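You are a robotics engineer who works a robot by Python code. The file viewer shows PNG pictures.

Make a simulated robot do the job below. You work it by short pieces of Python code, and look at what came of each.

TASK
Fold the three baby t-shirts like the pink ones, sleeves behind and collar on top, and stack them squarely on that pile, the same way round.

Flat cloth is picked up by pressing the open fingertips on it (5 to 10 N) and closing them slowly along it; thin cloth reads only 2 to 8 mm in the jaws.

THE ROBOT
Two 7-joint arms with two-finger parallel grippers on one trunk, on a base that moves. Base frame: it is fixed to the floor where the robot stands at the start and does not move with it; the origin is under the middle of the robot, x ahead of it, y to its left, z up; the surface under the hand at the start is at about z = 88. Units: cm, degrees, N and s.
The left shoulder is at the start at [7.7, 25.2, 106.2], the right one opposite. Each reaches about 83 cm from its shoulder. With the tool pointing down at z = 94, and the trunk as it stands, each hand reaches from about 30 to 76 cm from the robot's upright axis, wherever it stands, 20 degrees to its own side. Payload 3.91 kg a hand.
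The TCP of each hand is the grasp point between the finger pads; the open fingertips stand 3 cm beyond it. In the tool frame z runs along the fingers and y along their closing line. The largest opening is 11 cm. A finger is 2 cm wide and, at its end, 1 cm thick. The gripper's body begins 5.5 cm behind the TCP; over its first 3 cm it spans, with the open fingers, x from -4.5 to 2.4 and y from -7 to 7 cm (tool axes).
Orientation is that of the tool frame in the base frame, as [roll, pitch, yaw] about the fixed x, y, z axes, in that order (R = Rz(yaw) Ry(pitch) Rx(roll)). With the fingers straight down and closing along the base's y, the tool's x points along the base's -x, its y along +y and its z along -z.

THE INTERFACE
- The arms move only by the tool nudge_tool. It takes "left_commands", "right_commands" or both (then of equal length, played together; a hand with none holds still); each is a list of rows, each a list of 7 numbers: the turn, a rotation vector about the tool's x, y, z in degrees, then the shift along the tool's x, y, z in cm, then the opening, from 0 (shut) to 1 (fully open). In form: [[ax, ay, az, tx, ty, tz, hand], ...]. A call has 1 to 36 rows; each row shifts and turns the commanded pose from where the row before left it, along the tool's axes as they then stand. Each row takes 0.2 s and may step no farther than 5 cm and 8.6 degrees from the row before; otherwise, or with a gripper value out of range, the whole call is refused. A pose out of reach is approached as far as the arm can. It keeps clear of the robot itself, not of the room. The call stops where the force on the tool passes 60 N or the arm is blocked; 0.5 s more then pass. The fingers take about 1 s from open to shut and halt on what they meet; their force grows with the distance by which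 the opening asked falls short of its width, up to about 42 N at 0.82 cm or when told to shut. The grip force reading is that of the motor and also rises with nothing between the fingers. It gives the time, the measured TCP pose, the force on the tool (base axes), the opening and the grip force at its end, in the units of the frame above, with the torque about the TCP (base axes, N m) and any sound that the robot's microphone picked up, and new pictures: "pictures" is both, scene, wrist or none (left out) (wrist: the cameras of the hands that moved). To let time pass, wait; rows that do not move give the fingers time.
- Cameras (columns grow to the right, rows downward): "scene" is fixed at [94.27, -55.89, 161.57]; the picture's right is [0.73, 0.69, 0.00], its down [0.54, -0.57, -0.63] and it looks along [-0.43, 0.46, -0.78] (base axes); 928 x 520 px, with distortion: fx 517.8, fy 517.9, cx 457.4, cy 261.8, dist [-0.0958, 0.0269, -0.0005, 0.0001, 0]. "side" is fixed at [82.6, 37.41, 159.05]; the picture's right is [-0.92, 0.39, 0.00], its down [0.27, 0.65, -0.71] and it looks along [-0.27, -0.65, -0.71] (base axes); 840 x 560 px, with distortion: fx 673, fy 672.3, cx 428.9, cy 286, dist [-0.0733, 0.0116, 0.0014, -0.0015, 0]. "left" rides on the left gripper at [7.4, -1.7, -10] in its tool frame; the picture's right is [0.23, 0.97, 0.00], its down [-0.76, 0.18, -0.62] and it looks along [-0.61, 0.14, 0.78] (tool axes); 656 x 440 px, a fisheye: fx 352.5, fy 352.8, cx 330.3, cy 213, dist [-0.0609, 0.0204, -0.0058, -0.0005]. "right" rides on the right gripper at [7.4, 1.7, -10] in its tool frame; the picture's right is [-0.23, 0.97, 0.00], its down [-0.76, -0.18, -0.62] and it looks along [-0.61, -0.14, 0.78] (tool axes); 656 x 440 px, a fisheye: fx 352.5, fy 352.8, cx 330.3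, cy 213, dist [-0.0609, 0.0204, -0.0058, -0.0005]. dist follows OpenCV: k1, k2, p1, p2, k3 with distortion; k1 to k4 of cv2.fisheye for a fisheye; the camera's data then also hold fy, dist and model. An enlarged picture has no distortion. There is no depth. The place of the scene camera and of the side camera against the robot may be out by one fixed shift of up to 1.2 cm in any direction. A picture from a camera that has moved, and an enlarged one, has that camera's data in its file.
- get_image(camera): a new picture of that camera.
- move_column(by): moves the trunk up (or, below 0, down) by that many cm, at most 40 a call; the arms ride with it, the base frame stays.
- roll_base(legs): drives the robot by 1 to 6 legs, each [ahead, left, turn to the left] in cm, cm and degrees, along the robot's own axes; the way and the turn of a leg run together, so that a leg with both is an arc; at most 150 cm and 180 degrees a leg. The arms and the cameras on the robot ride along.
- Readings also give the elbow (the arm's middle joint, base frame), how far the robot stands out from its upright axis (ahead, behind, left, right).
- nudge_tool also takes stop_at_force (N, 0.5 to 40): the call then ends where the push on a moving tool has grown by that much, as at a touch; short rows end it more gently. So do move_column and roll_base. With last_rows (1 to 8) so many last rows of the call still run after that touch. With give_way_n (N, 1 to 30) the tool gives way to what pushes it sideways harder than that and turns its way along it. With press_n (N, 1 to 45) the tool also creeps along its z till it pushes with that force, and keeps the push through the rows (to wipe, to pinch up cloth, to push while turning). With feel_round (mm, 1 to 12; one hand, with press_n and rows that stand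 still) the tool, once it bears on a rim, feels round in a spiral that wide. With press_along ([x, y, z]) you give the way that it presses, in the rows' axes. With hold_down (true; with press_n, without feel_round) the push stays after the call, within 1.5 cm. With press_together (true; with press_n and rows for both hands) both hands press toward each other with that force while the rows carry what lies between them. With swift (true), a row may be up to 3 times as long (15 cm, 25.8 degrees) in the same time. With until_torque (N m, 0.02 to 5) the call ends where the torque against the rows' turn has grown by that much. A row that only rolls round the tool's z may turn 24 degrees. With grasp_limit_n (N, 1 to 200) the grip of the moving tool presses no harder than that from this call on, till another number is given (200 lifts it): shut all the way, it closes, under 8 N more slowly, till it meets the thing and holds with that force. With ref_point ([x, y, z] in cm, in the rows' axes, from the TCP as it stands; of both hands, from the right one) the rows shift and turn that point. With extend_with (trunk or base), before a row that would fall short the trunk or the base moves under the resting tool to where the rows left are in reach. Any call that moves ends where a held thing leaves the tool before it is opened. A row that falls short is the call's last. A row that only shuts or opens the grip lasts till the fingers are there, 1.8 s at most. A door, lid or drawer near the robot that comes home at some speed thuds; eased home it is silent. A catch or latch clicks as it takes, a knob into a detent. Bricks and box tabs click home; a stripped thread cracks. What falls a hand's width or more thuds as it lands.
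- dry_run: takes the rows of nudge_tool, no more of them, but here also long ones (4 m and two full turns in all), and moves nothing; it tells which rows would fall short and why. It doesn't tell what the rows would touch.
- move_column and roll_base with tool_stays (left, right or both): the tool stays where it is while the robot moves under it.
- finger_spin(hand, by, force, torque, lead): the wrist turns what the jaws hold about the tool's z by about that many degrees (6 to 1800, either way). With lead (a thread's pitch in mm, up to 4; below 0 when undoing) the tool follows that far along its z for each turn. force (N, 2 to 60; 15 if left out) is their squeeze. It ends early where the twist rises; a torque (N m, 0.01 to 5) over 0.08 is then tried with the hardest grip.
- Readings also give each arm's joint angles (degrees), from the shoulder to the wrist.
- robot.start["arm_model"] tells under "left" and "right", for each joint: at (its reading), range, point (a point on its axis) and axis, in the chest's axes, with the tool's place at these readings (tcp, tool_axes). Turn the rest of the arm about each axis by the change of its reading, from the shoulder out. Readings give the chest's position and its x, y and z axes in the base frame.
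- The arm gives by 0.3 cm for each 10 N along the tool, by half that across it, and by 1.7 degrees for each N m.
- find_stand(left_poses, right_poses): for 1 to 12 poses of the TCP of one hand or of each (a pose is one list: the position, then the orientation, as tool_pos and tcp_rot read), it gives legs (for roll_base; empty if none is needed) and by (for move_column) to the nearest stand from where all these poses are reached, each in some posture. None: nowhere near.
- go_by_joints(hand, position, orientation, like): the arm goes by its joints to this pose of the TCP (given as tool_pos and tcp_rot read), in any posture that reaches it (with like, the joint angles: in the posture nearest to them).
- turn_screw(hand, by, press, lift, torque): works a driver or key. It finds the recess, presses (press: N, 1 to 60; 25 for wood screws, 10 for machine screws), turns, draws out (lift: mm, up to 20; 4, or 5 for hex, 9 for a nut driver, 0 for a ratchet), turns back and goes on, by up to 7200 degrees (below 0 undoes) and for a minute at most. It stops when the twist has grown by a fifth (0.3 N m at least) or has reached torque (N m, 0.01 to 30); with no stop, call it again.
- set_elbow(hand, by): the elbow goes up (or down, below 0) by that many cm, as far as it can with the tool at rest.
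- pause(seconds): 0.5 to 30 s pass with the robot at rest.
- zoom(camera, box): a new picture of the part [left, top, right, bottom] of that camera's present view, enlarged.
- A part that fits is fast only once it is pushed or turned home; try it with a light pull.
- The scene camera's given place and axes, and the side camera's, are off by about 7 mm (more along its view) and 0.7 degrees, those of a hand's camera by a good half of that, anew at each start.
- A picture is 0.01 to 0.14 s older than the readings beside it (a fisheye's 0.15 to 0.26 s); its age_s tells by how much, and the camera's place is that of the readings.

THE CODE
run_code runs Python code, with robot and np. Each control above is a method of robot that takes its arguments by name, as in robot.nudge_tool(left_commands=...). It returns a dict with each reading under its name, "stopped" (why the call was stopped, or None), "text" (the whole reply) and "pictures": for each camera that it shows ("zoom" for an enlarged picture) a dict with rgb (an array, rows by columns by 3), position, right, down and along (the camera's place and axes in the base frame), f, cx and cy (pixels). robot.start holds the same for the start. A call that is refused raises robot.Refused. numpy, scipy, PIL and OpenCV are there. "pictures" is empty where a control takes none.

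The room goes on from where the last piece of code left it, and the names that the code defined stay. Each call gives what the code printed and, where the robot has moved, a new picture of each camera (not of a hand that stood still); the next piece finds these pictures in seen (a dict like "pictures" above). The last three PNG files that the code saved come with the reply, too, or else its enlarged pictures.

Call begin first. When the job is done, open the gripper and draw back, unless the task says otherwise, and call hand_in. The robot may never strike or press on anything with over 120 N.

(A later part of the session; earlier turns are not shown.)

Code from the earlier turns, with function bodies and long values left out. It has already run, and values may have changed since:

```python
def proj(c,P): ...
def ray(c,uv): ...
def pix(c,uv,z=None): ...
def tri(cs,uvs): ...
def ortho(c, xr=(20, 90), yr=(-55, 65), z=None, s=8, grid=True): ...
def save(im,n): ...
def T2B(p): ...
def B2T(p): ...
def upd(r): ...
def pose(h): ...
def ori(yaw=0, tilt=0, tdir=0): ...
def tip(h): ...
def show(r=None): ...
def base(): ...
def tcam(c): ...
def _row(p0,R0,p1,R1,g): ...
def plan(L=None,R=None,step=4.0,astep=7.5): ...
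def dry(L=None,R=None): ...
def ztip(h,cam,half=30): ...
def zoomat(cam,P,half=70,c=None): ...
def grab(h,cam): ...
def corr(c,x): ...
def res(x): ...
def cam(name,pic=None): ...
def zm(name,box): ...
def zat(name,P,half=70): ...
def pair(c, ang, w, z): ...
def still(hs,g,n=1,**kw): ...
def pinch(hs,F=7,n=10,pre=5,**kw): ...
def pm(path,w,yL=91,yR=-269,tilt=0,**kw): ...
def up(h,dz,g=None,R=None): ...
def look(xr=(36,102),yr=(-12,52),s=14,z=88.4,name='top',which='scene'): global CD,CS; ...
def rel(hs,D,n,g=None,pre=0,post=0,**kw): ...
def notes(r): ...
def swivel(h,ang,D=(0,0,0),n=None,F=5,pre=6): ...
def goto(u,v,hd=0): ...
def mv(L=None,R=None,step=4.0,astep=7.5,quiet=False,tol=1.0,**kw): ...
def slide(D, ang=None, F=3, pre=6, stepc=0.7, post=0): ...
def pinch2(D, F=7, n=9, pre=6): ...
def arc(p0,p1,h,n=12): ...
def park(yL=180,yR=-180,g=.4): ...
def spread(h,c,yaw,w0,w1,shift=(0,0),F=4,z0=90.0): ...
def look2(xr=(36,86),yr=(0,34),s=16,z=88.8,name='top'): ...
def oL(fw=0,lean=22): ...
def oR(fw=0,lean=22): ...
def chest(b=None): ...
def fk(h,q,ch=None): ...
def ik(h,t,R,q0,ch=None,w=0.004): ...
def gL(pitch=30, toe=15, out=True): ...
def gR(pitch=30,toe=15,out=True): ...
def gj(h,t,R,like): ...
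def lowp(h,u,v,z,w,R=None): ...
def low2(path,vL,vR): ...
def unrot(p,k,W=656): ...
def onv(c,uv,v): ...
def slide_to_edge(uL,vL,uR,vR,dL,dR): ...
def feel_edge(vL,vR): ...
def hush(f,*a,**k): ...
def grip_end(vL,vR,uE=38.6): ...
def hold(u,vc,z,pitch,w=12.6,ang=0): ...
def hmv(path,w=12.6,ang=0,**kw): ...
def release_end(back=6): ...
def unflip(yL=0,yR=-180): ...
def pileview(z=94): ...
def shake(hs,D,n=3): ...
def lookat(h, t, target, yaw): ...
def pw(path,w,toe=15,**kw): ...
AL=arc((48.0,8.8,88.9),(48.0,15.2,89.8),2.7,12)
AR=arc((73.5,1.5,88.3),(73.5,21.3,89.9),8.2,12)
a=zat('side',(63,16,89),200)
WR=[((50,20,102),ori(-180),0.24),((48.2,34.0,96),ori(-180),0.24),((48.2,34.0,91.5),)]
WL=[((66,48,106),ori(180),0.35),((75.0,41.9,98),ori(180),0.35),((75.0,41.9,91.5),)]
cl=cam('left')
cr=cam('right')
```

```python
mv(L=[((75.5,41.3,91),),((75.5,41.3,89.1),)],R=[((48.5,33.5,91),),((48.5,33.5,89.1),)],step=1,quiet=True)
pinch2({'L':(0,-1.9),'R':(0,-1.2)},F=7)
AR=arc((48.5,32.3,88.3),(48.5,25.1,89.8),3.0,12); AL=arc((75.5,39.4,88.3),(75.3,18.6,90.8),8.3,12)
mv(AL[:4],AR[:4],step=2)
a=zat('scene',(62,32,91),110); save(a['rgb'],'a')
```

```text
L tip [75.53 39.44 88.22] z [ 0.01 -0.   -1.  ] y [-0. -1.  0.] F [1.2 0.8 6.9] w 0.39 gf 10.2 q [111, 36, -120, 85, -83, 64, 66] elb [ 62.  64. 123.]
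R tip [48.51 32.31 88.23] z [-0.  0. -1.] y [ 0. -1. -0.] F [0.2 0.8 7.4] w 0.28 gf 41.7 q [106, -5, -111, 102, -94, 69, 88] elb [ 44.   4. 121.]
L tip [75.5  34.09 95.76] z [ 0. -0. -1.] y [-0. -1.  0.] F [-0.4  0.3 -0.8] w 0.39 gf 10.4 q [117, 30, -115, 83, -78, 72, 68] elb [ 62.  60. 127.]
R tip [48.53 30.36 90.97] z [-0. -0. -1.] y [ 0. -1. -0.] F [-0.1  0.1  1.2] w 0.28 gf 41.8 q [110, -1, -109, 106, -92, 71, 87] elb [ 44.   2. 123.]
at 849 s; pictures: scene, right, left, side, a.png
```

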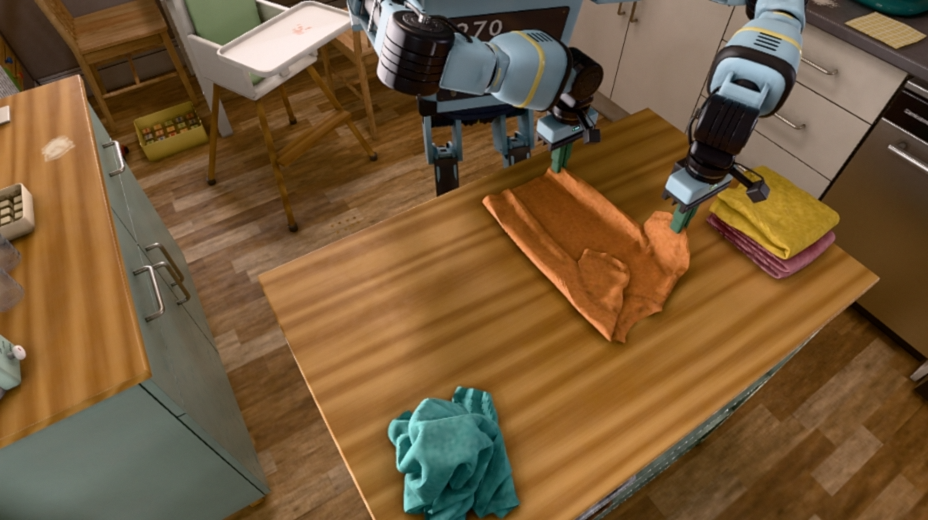

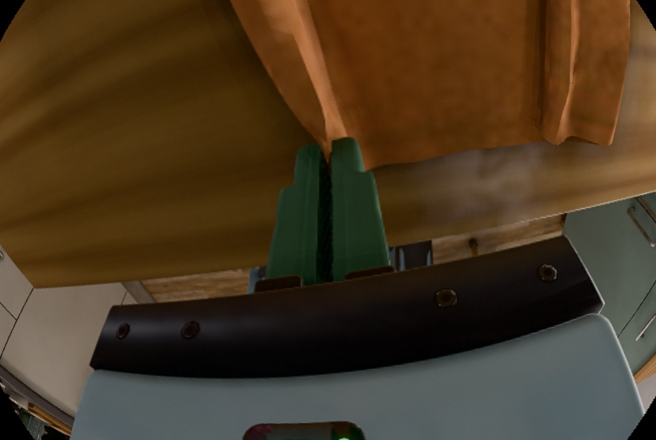

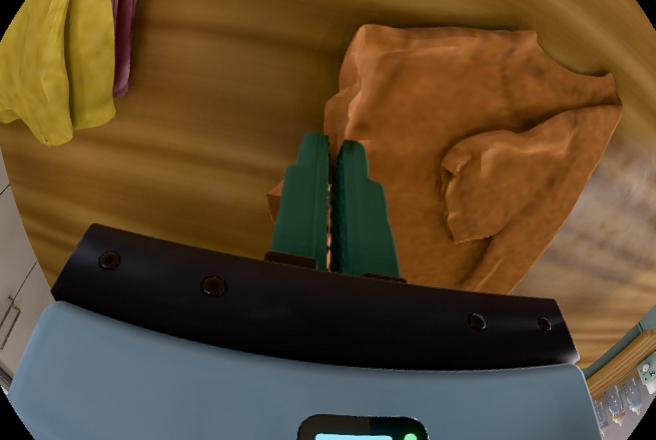

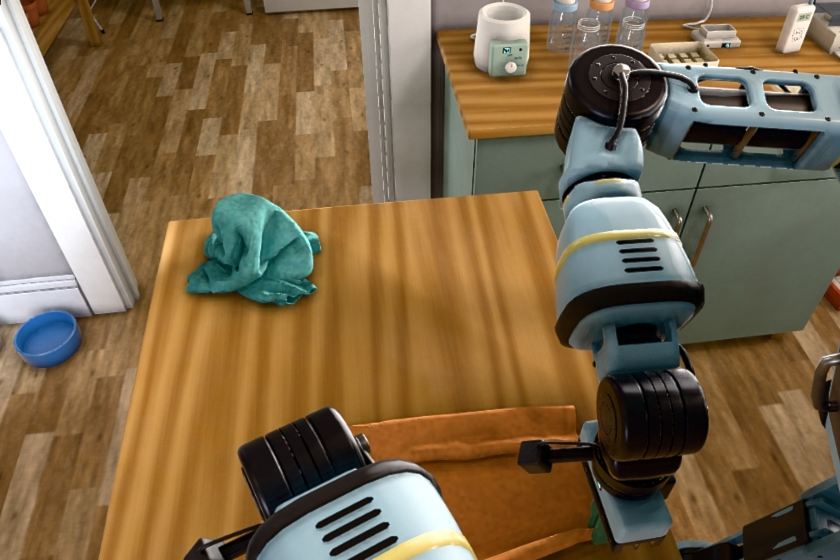

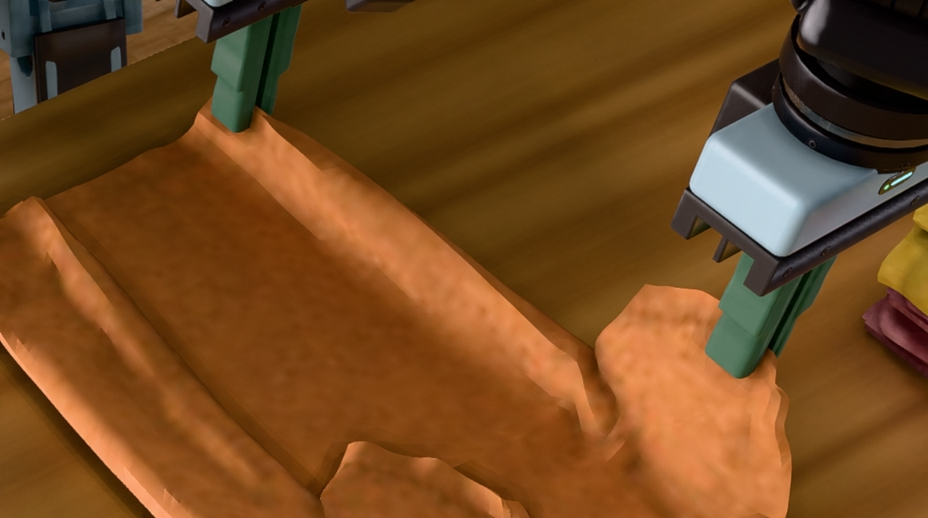

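```python
mv(AL[4:],AR[4:],step=1.5)
cr=cam('right'); cl=cam('left'); save(np.hstack([ortho(cl,(64,84),(10,32),89.3,25),ortho(cr,(42,62),(10,32),89,25)]),'b')
a=zat('scene',(64,24,90),130); save(a['rgb'],'a')
```

```text
L tip [75.35 18.54 90.92] z [ 0. -0. -1.] y [-0. -1.  0.] F [-0.3  0.7  1. ] w 0.39 gf 10.4 q [105, 2, -112, 48, -76, 74, 64] elb [ 59.  44. 121.]
R tip [48.55 25.22 89.87] z [-0. -0. -1.] y [ 0. -1. -0.] F [-0.7 -0.5 -0.8] w 0.28 gf 42.1 q [109, 7, -111, 111, -95, 69, 84] elb [ 43.  -3. 123.]
at 853 s; pictures: scene, right, left, side, b.png, a.png
```

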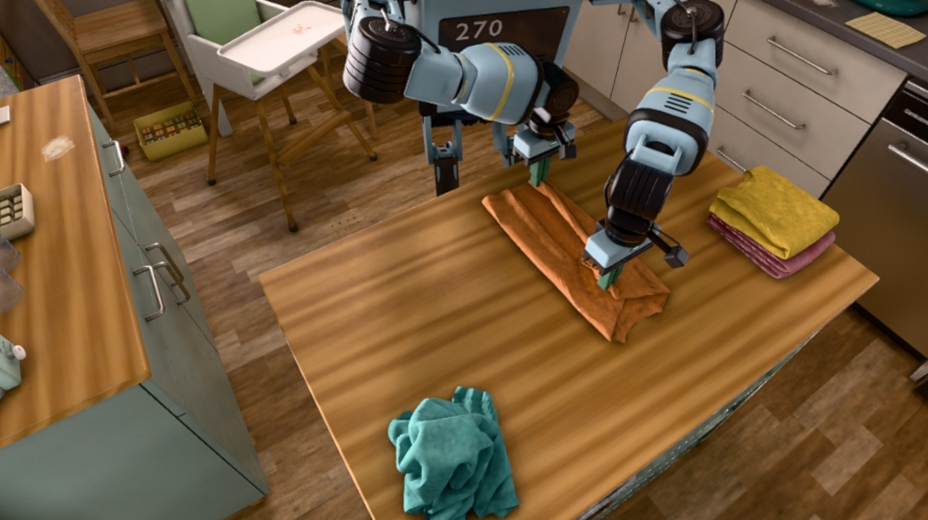

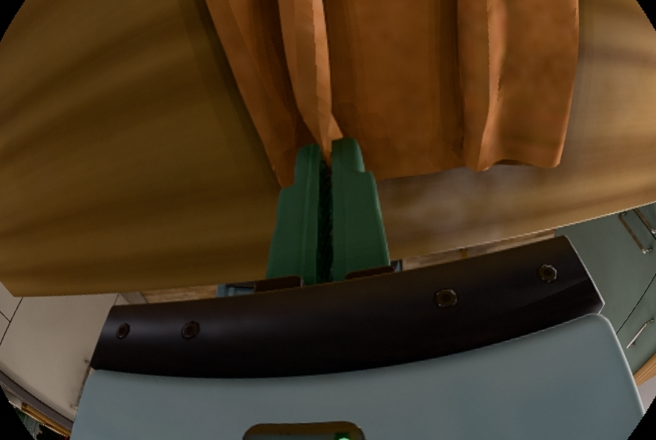

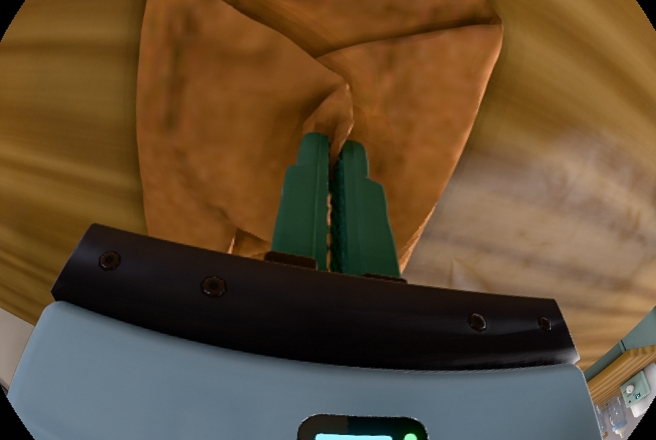

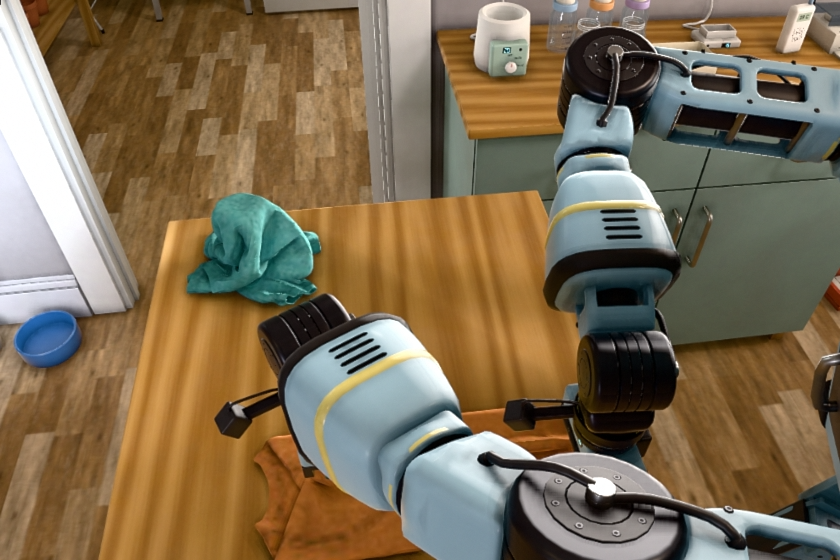

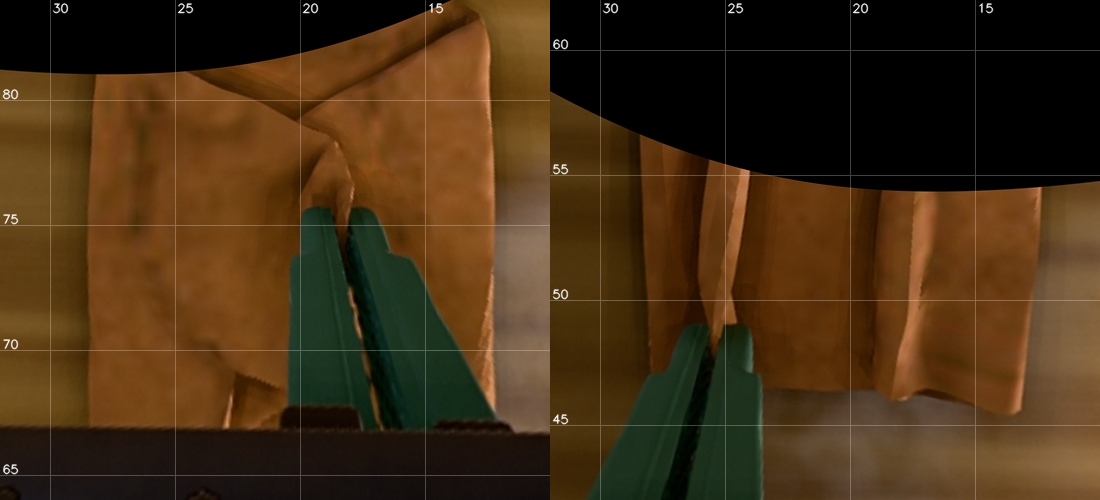

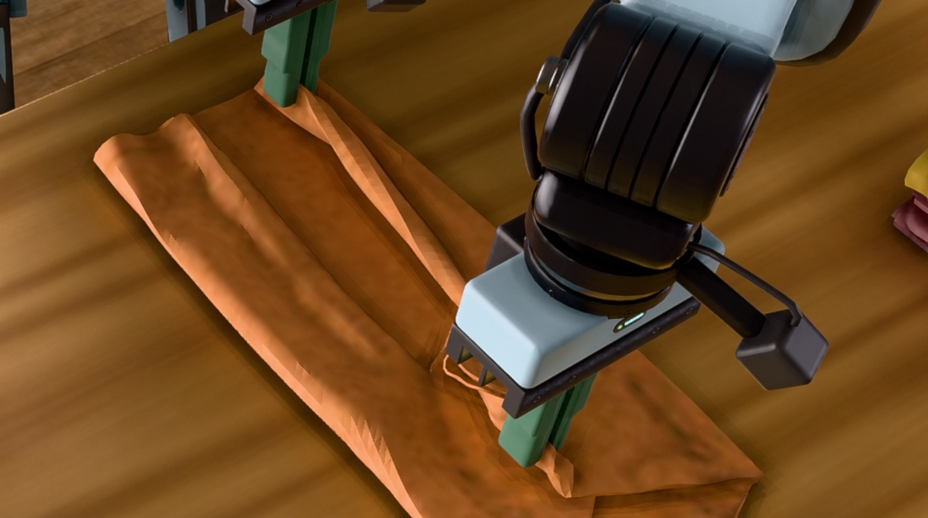

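```python
rel('LR',(0,-0.4,0),5,g=0.22)
rel('LR',[(0,-0.8,-0.4),(0,-0.7,-0.3)],2)
rel('LR',[(0,-3.6,0),(0,-2.4,0)],7)
rel('LR',(0,0,8),4)
park(90,-90)
goto(17,34.3,0); goto(17,20.3,0)
im=look()
```

```text
L tip [75.24 18.24 90.93] z [ 0. -0. -1.] y [-0. -1.  0.] F [ 0.2 -0.3 -0.2] w 2.47 gf 0.1 q [105, 1, -112, 46, -76, 74, 63] elb [ 59.  44. 121.]
R tip [48.49 24.67 89.89] z [-0. -0. -1.] y [ 0. -1. -0.] F [-0.2 -0.1 -0.4] w 2.41 gf 0.0 q [109, 8, -112, 111, -95, 69, 83] elb [ 42.  -3. 123.]
L tip [75.33 17.45 90.43] z [ 0. -0. -1.] y [-0. -1.  0.] F [ 0.1 -0.6  0.6] w 2.47 gf 0.1 q [104, -1, -111, 43, -75, 74, 62] elb [ 59.  42. 120.]
R tip [48.43 24.04 89.55] z [-0. -0. -1.] y [ 0. -1. -0.] F [ 0.3 -1.2  0.7] w 2.41 gf 0.1 q [109, 9, -112, 112, -95, 69, 83] elb [ 42.  -4. 123.]
L tip [75.32 13.84 90.42] z [-0. -0. -1.] y [-0. -1.  0.] F [0.2 0.5 0.3] w 2.47 gf 0.1 q [100, -14, -110, 18, -74, 78, 52] elb [ 54.  36. 118.]
R tip [48.6  21.56 89.49] z [-0. -0. -1.] y [ 0. -1. -0.] F [-0.3  0.7  0.7] w 2.41 gf 0.0 q [110, 12, -113, 113, -95, 68, 81] elb [ 41.  -6. 124.]
L tip [75.32 13.88 98.42] z [ 0. -0. -1.] y [-0. -1.  0.] F [-0.1 -1.8 -0.5] w 2.47 gf 0.1 q [109, -10, -108, 29, -73, 84, 57] elb [ 56.  38. 123.]
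R tip [48.46 21.74 97.5 ] z [-0. -0. -1.] y [ 0. -1. -0.] F [-0.4 -0.5  0.3] w 2.41 gf 0.1 q [117, 15, -106, 116, -86, 74, 79] elb [ 40.  -7. 128.]
base(T) [17.1 34.4] head 0.1 chest [ 18.1  34.5 123.3] [0.9367, -0.2363, -0.2582] trunk [-48.1, 3.3] out [43.5, 28.0, 62.5, 64.0]
base(T) [17.  20.8] head 0.3 chest [ 18.   20.5 123.3] [0.9364, -0.2377, -0.2583] trunk [-48.1, 3.3] out [43.5, 28.0, 62.5, 64.0]
at 868 s; pictures: scene, right, left, side, top.png
```

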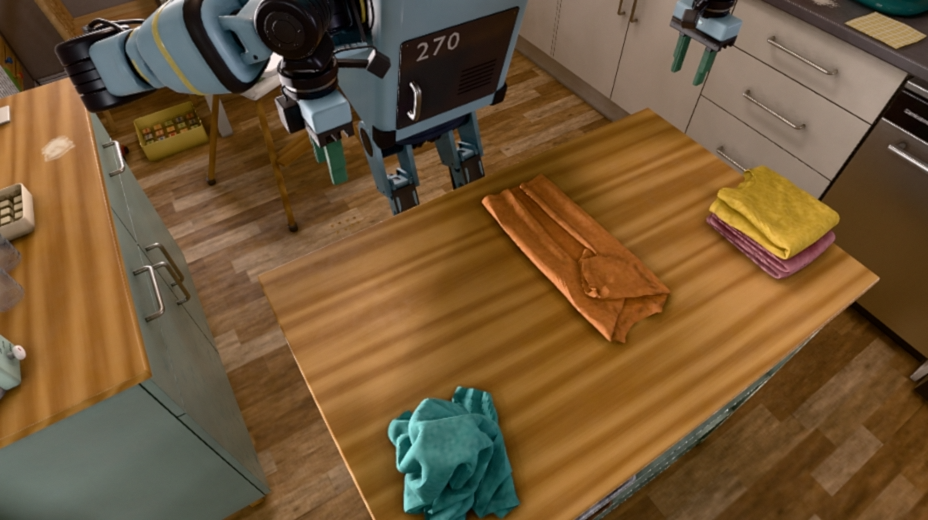

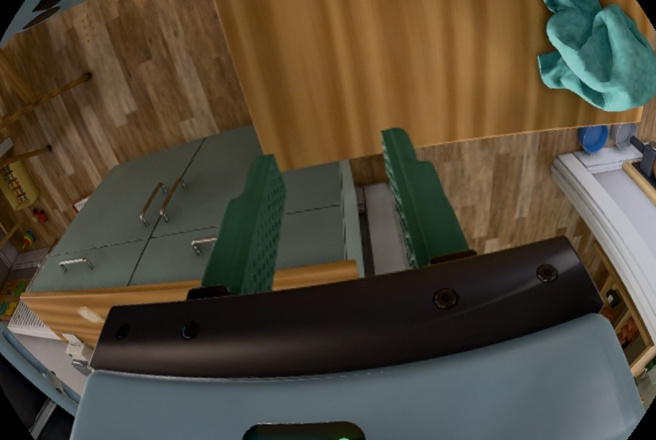

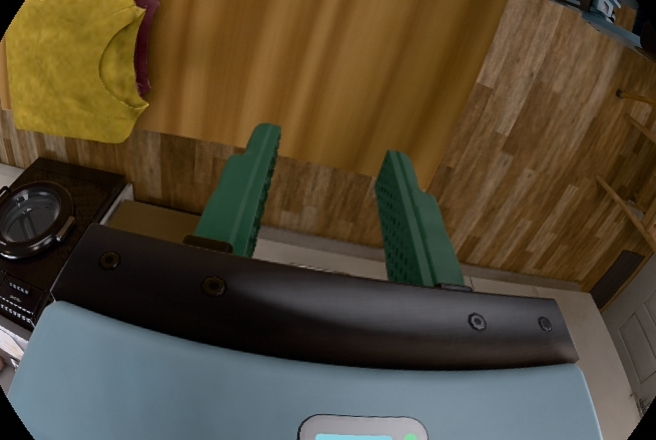

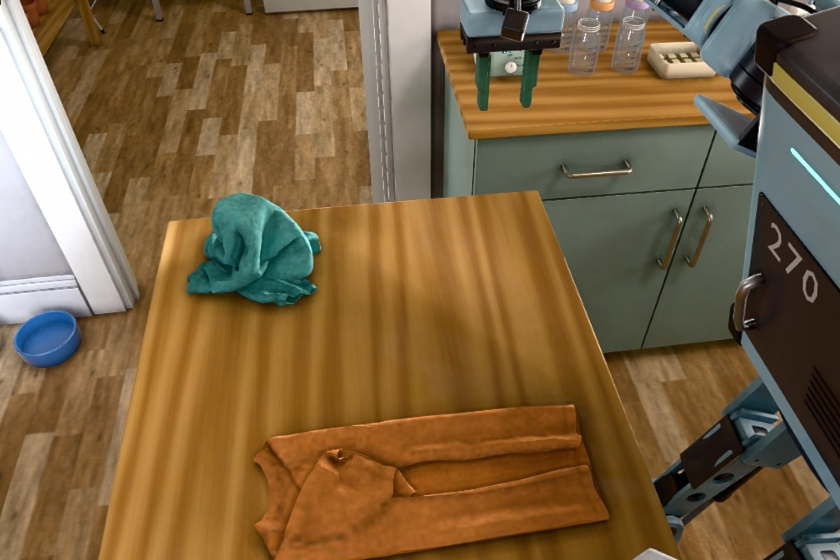

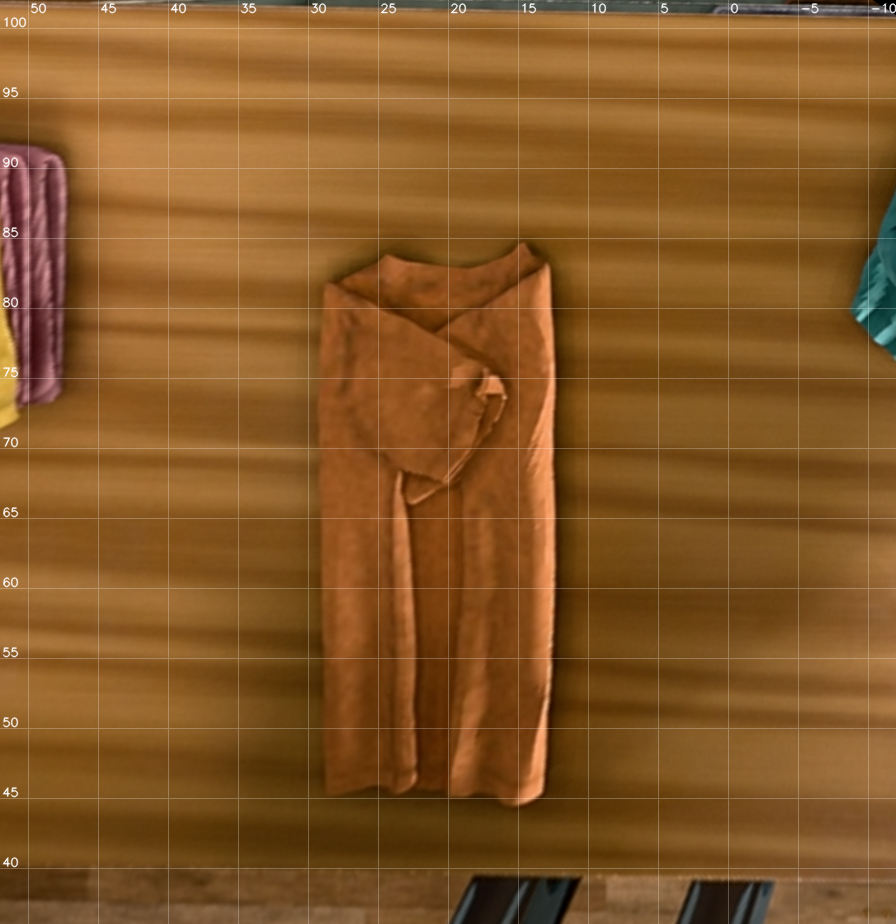

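```python
goto(19,20.4,0)
WL=[((70,34,104),oL(0,15),0.27),((80.3,26.8,96),oL(),0.27),((80.3,26.8,92),)]
WR=[((70,6,104),oR(0,15),0.27),((81.0,14.1,96),oR(),0.27),((81.0,14.1,92),)]
dry(WL,WR)
mv(WL,WR)
cl=cam('left'); cr=cam('right')
save(np.hstack([ortho(cl,(72,88),(19,35),89,30),ortho(cr,(72,88),(6,22),89,30)]),'a')
```

```text
base(T) [19.2 20. ] head 0.2 chest [ 19.9  20.2 123.3] [0.9365, -0.2379, -0.2577] trunk [-48.1, 3.3] out [43.4, 28.0, 62.6, 63.9]
every row is in reach
L tip [80.21 26.75 91.85] z [ 0.   -0.37 -0.93] y [-1.  0. -0.] F [ 0.6  0.2 -0.4] w 2.96 gf 0.0 q [100, 15, -97, 54, -71, 66, -57] elb [ 55.  51. 118.]
R tip [81.18 14.21 91.97] z [-0.    0.37 -0.93] y [ 1.  0. -0.] F [-0.2  0.3 -1.3] w 2.93 gf 0.1 q [98, 14, -92, 50, -75, 69, -58] elb [ 55. -10. 117.]
at 872 s; pictures: scene, right, left, side, a.png
```

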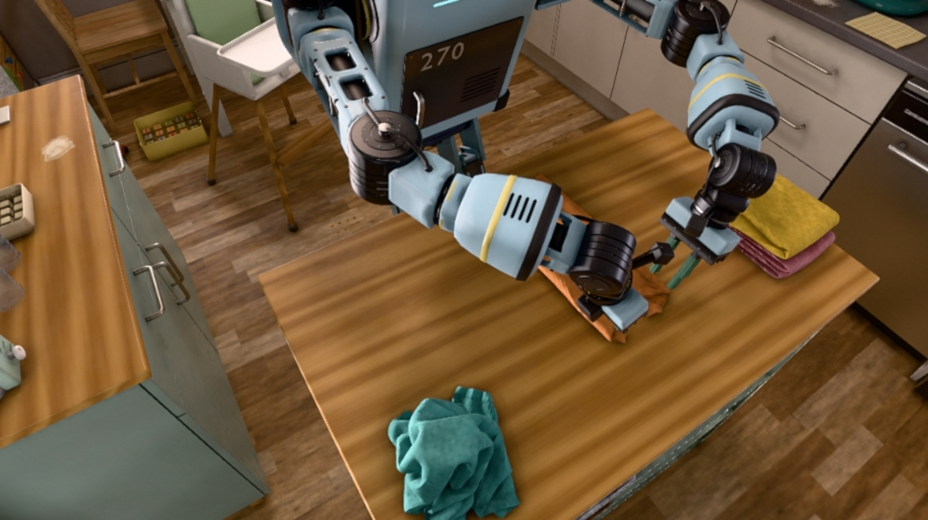

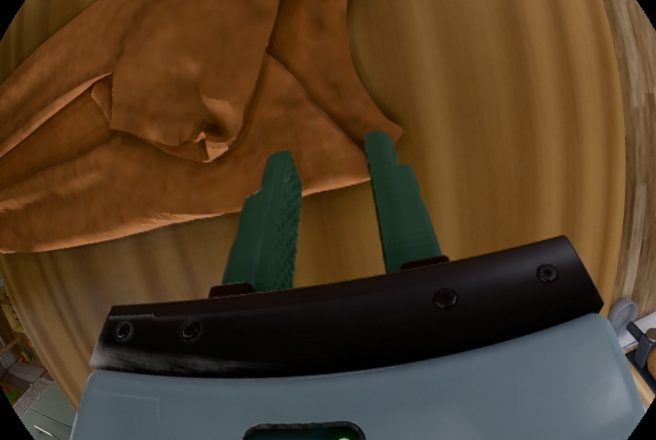

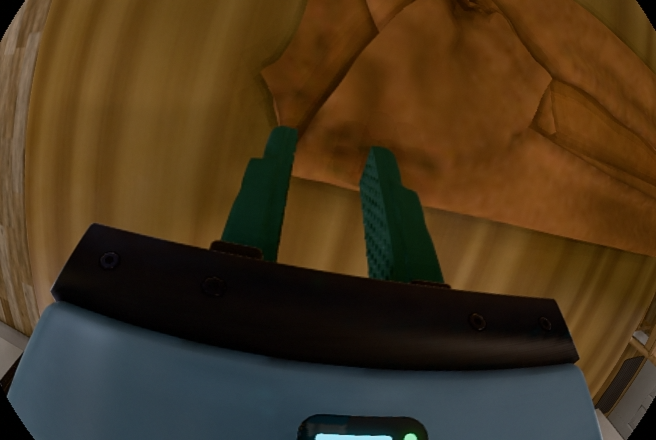

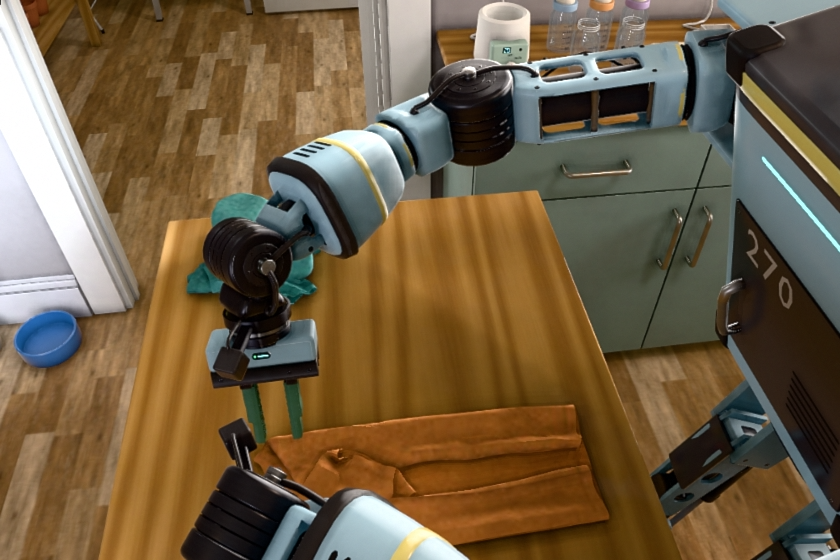

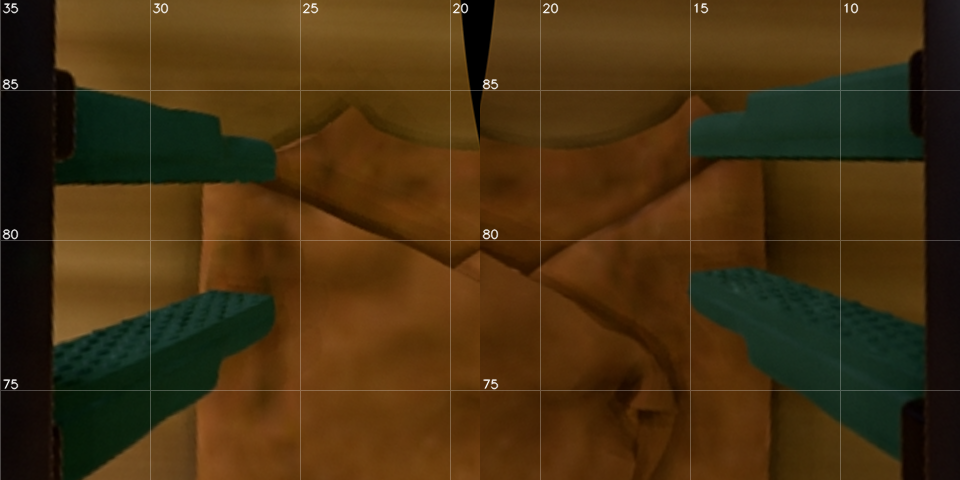

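```python
mv(L=[((81.1,26.9,91.5),None,0.3),((81.1,26.9,89.6),)],R=[((82.3,13.7,91.5),None,0.3),((82.3,13.7,89.6),)],step=1,quiet=True)
pinch2({'L':(-1.6,0),'R':(-1.6,0)},F=8)
AL=arc((79.5,26.9,88.6),(49.8,26.9,91),12,16); AR=arc((80.7,13.7,88.6),(48.7,13.7,91),12.5,16)
mv(AL[:5],AR[:5],step=1.5)
a=zat('scene',(72,20,93),110); save(a['rgb'],'a')
```

```text
L tip [79.74 26.36 88.77] z [ 0.   -0.38 -0.93] y [-1.  0. -0.] F [2.6 0.2 8.7] w 0.32 gf 42.0 q [97, 15, -97, 53, -72, 63, -58] elb [ 55.  51. 116.]
R tip [80.68 14.19 88.54] z [ 0.01  0.38 -0.92] y [ 1.   -0.01  0.  ] F [2.3 1.4 8.8] w 0.26 gf 42.0 q [95, 14, -92, 50, -76, 66, -59] elb [ 55. -10. 115.]
L tip [72.84 26.8  98.72] z [-0.   -0.37 -0.93] y [-1.  0.  0.] F [ 0.4 -0.4  0.1] w 0.27 gf 42.1 q [108, 28, -97, 84, -74, 66, -39] elb [ 53.  58. 122.]
R tip [73.56 13.74 99.39] z [-0.    0.37 -0.93] y [ 1.   -0.01 -0.  ] F [ 0.4  1.2 -0.5] w 0.23 gf 42.4 q [105, 28, -92, 82, -78, 70, -38] elb [ 53. -18. 121.]
at 880 s; pictures: scene, right, left, side, a.png
```

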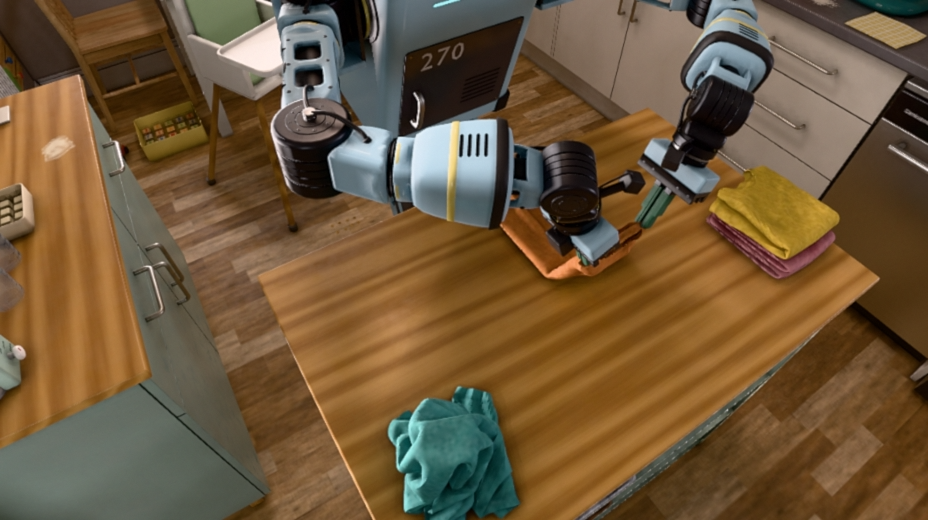

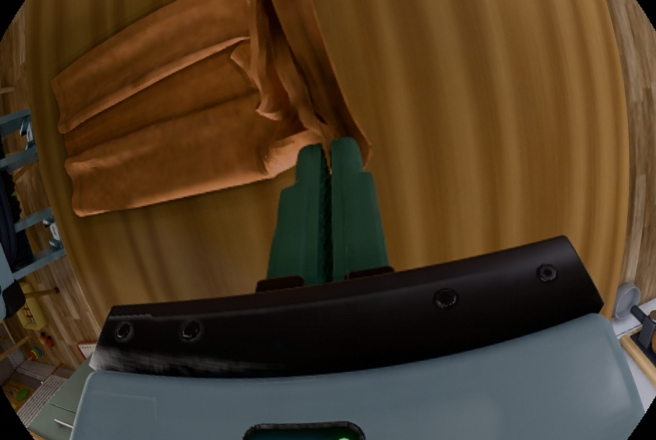

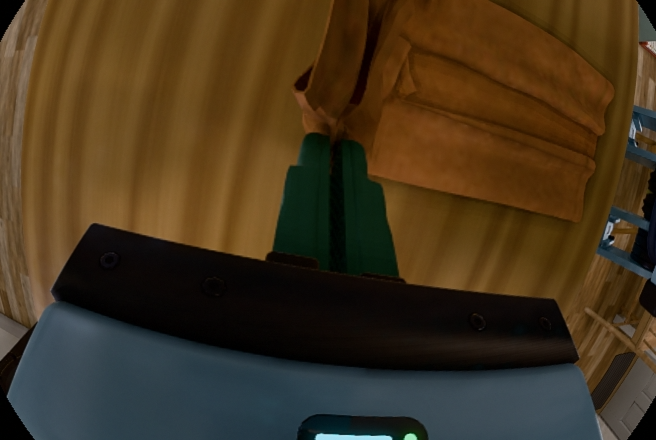

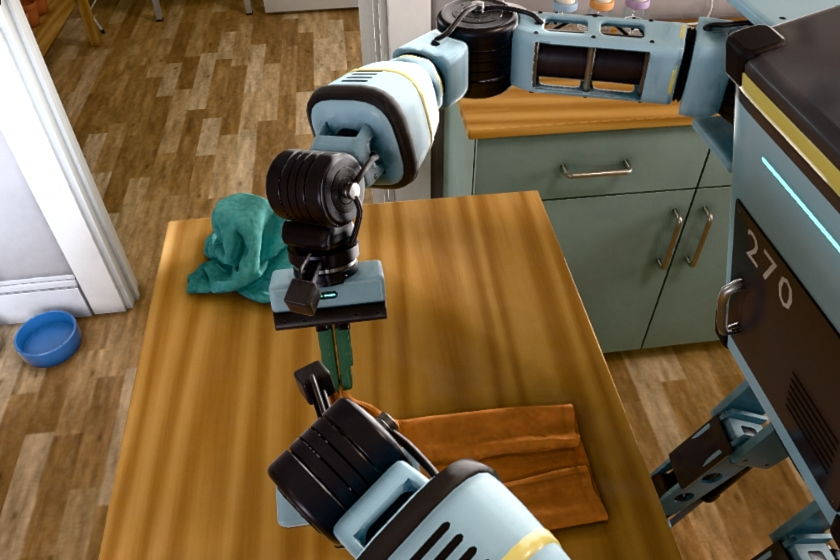

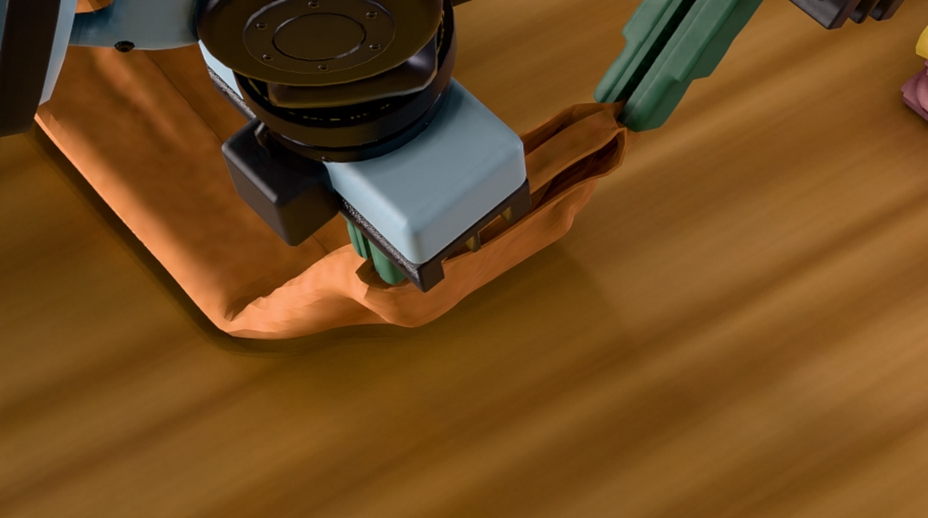

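```python
a=zm('left',[240,20,440,200]); b=zm('right',[230,20,430,200]); save(np.hstack([a['rgb'],b['rgb']]),'a')
c=zat('scene',(73,25,96),45); save(c['rgb'],'c')
```

```text
at 880 s; pictures: a.png, c.png
```

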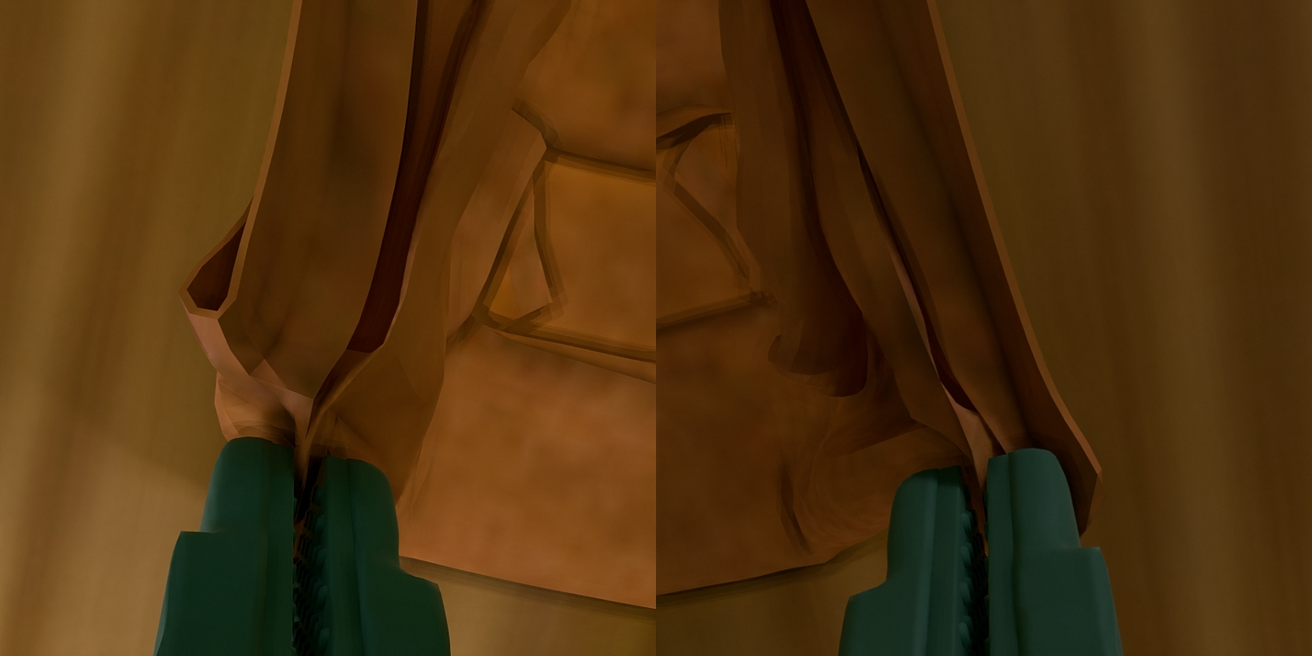

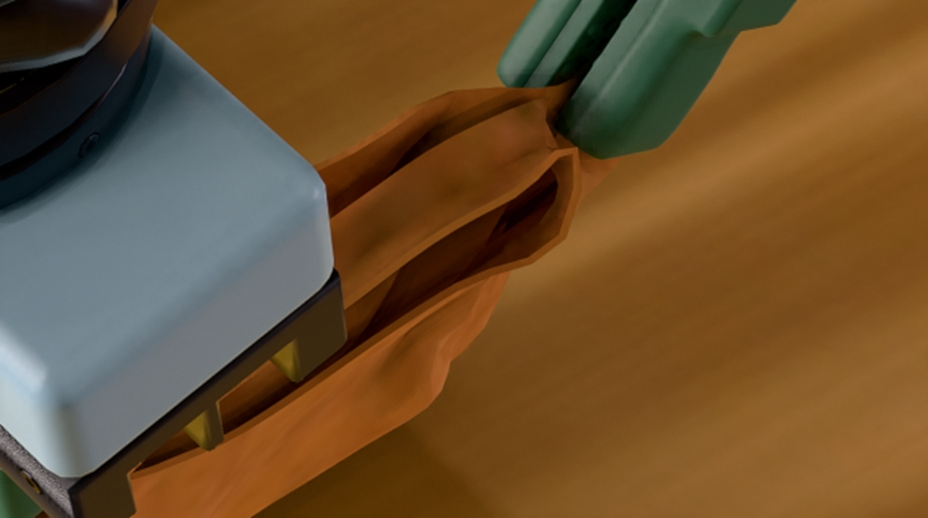

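```python
mv(AL[5:8],AR[5:8],step=1.5,quiet=True)
r=upd(robot.roll_base(legs=[[-15,0,0]],tool_stays='both')); notes(r); show(r); base()
W2L=[(AL[k][0],oL(42*(k-7)/8)) for k in range(8,16)]; W2R=[(AR[k][0],oR(42*(k-7)/8)) for k in range(8,16)]
dry(W2L,W2R)
mv(W2L[:-1],W2R[:-1],step=1.5)
a=zat('scene',(55,20,91),100); save(a['rgb'],'a')
c=zat('side',(55,20,91),140); save(c['rgb'],'c')
```

```text
L tip [ 64.51  26.92 101.65] z [-0.   -0.37 -0.93] y [-1.  0.  0.] F [0.6 0.7 0.6] w 0.27 gf 42.4 q [108, 18, -94, 60, -69, 74, -52] elb [ 40.  53. 123.]
R tip [ 64.61  13.75 102.14] z [-0.    0.38 -0.93] y [ 1.  0. -0.] F [0.5 0.  0.9] w 0.23 gf 41.9 q [106, 19, -88, 60, -74, 77, -50] elb [ 40. -13. 122.]
base(T) [ 3.7 20.1] head 0.4 chest [  5.1  20.1 122.6] [0.9305, -0.2371, -0.2791] trunk [-47.5, 3.9] out [66.5, 28.0, 40.0, 40.0]
every row is in reach
L tip [50.07 26.76 93.53] z [ 0.55 -0.38 -0.74] y [-0.8 -0.  -0.6] F [-0.7 -0.4 -0.9] w 0.27 gf 41.8 q [100, 40, -107, 126, -148, 56, 9] elb [ 34.  64. 118.]
R tip [48.95 13.46 93.44] z [ 0.55  0.38 -0.74] y [ 0.8 -0.   0.6] F [-0.   0.8 -0.5] w 0.23 gf 42.1 q [95, 41, -102, 128, -149, 59, 7] elb [ 33. -25. 116.]
at 891 s; pictures: scene, right, left, side, a.png, c.png
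```

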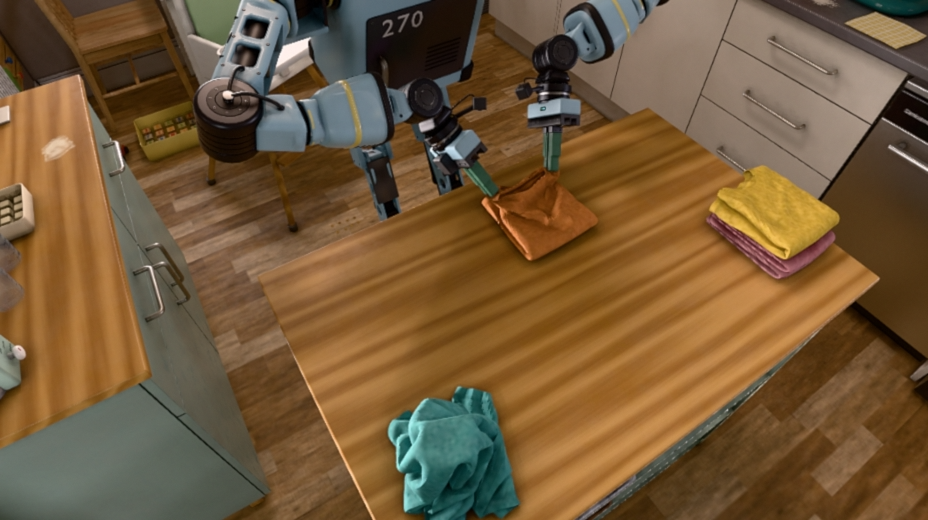

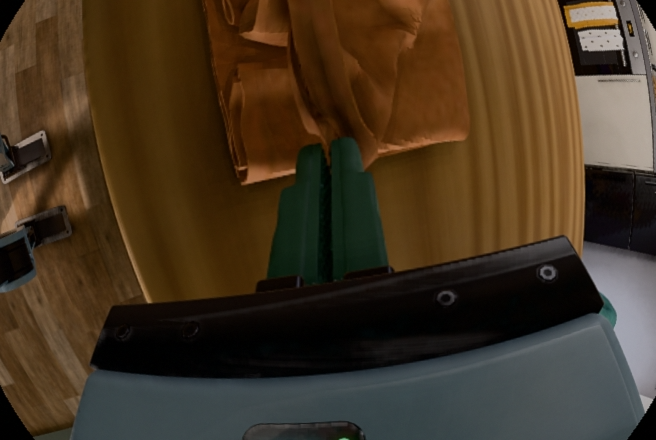

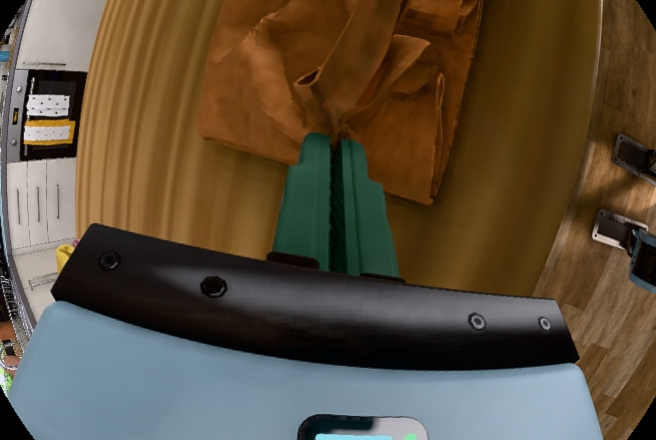

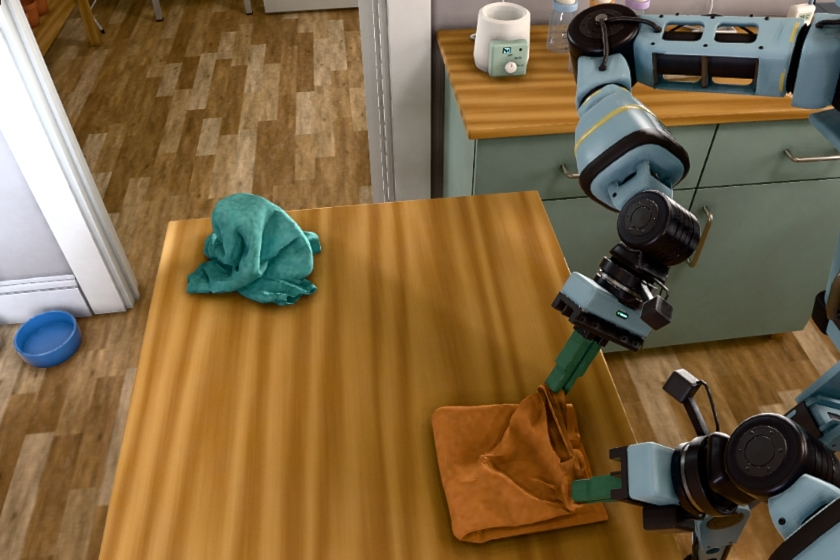

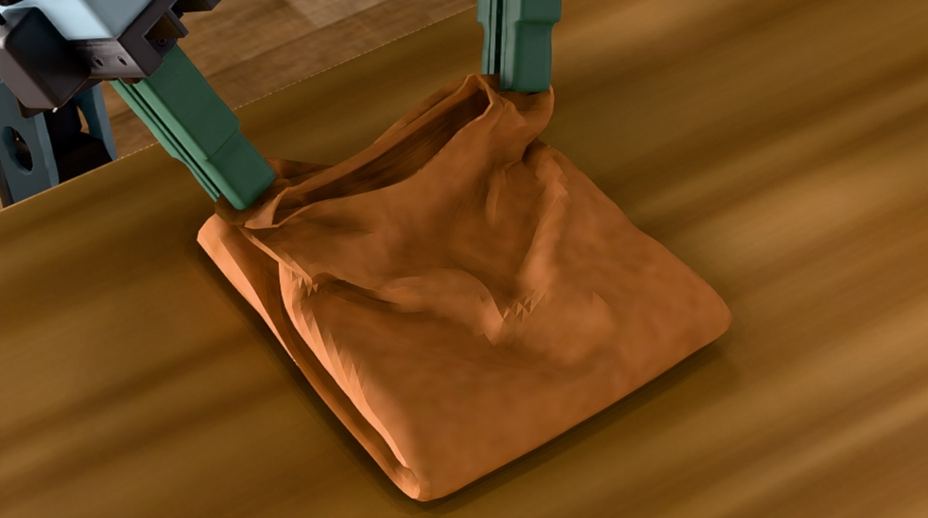

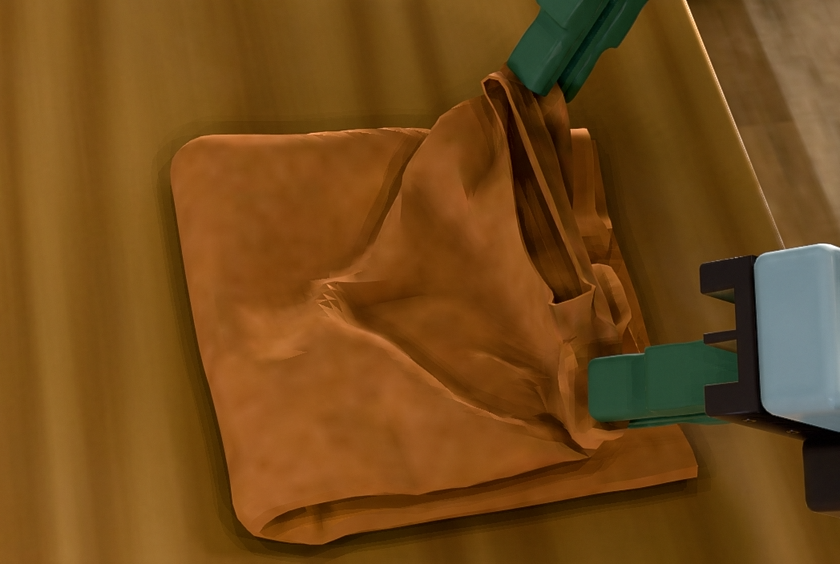

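```python
a=zm('left',[270,0,500,220]); b=zm('right',[180,0,420,220]); save(np.hstack([a['rgb'],b['rgb']]),'a')
c=zat('side',(48,20,91),70); save(c['rgb'],'c')
save(ortho(zat('side',(55,20,91),140),(42,70),(8,32),90,25),'d')
```

```text
at 891 s; pictures: a.png, c.png, d.png
```

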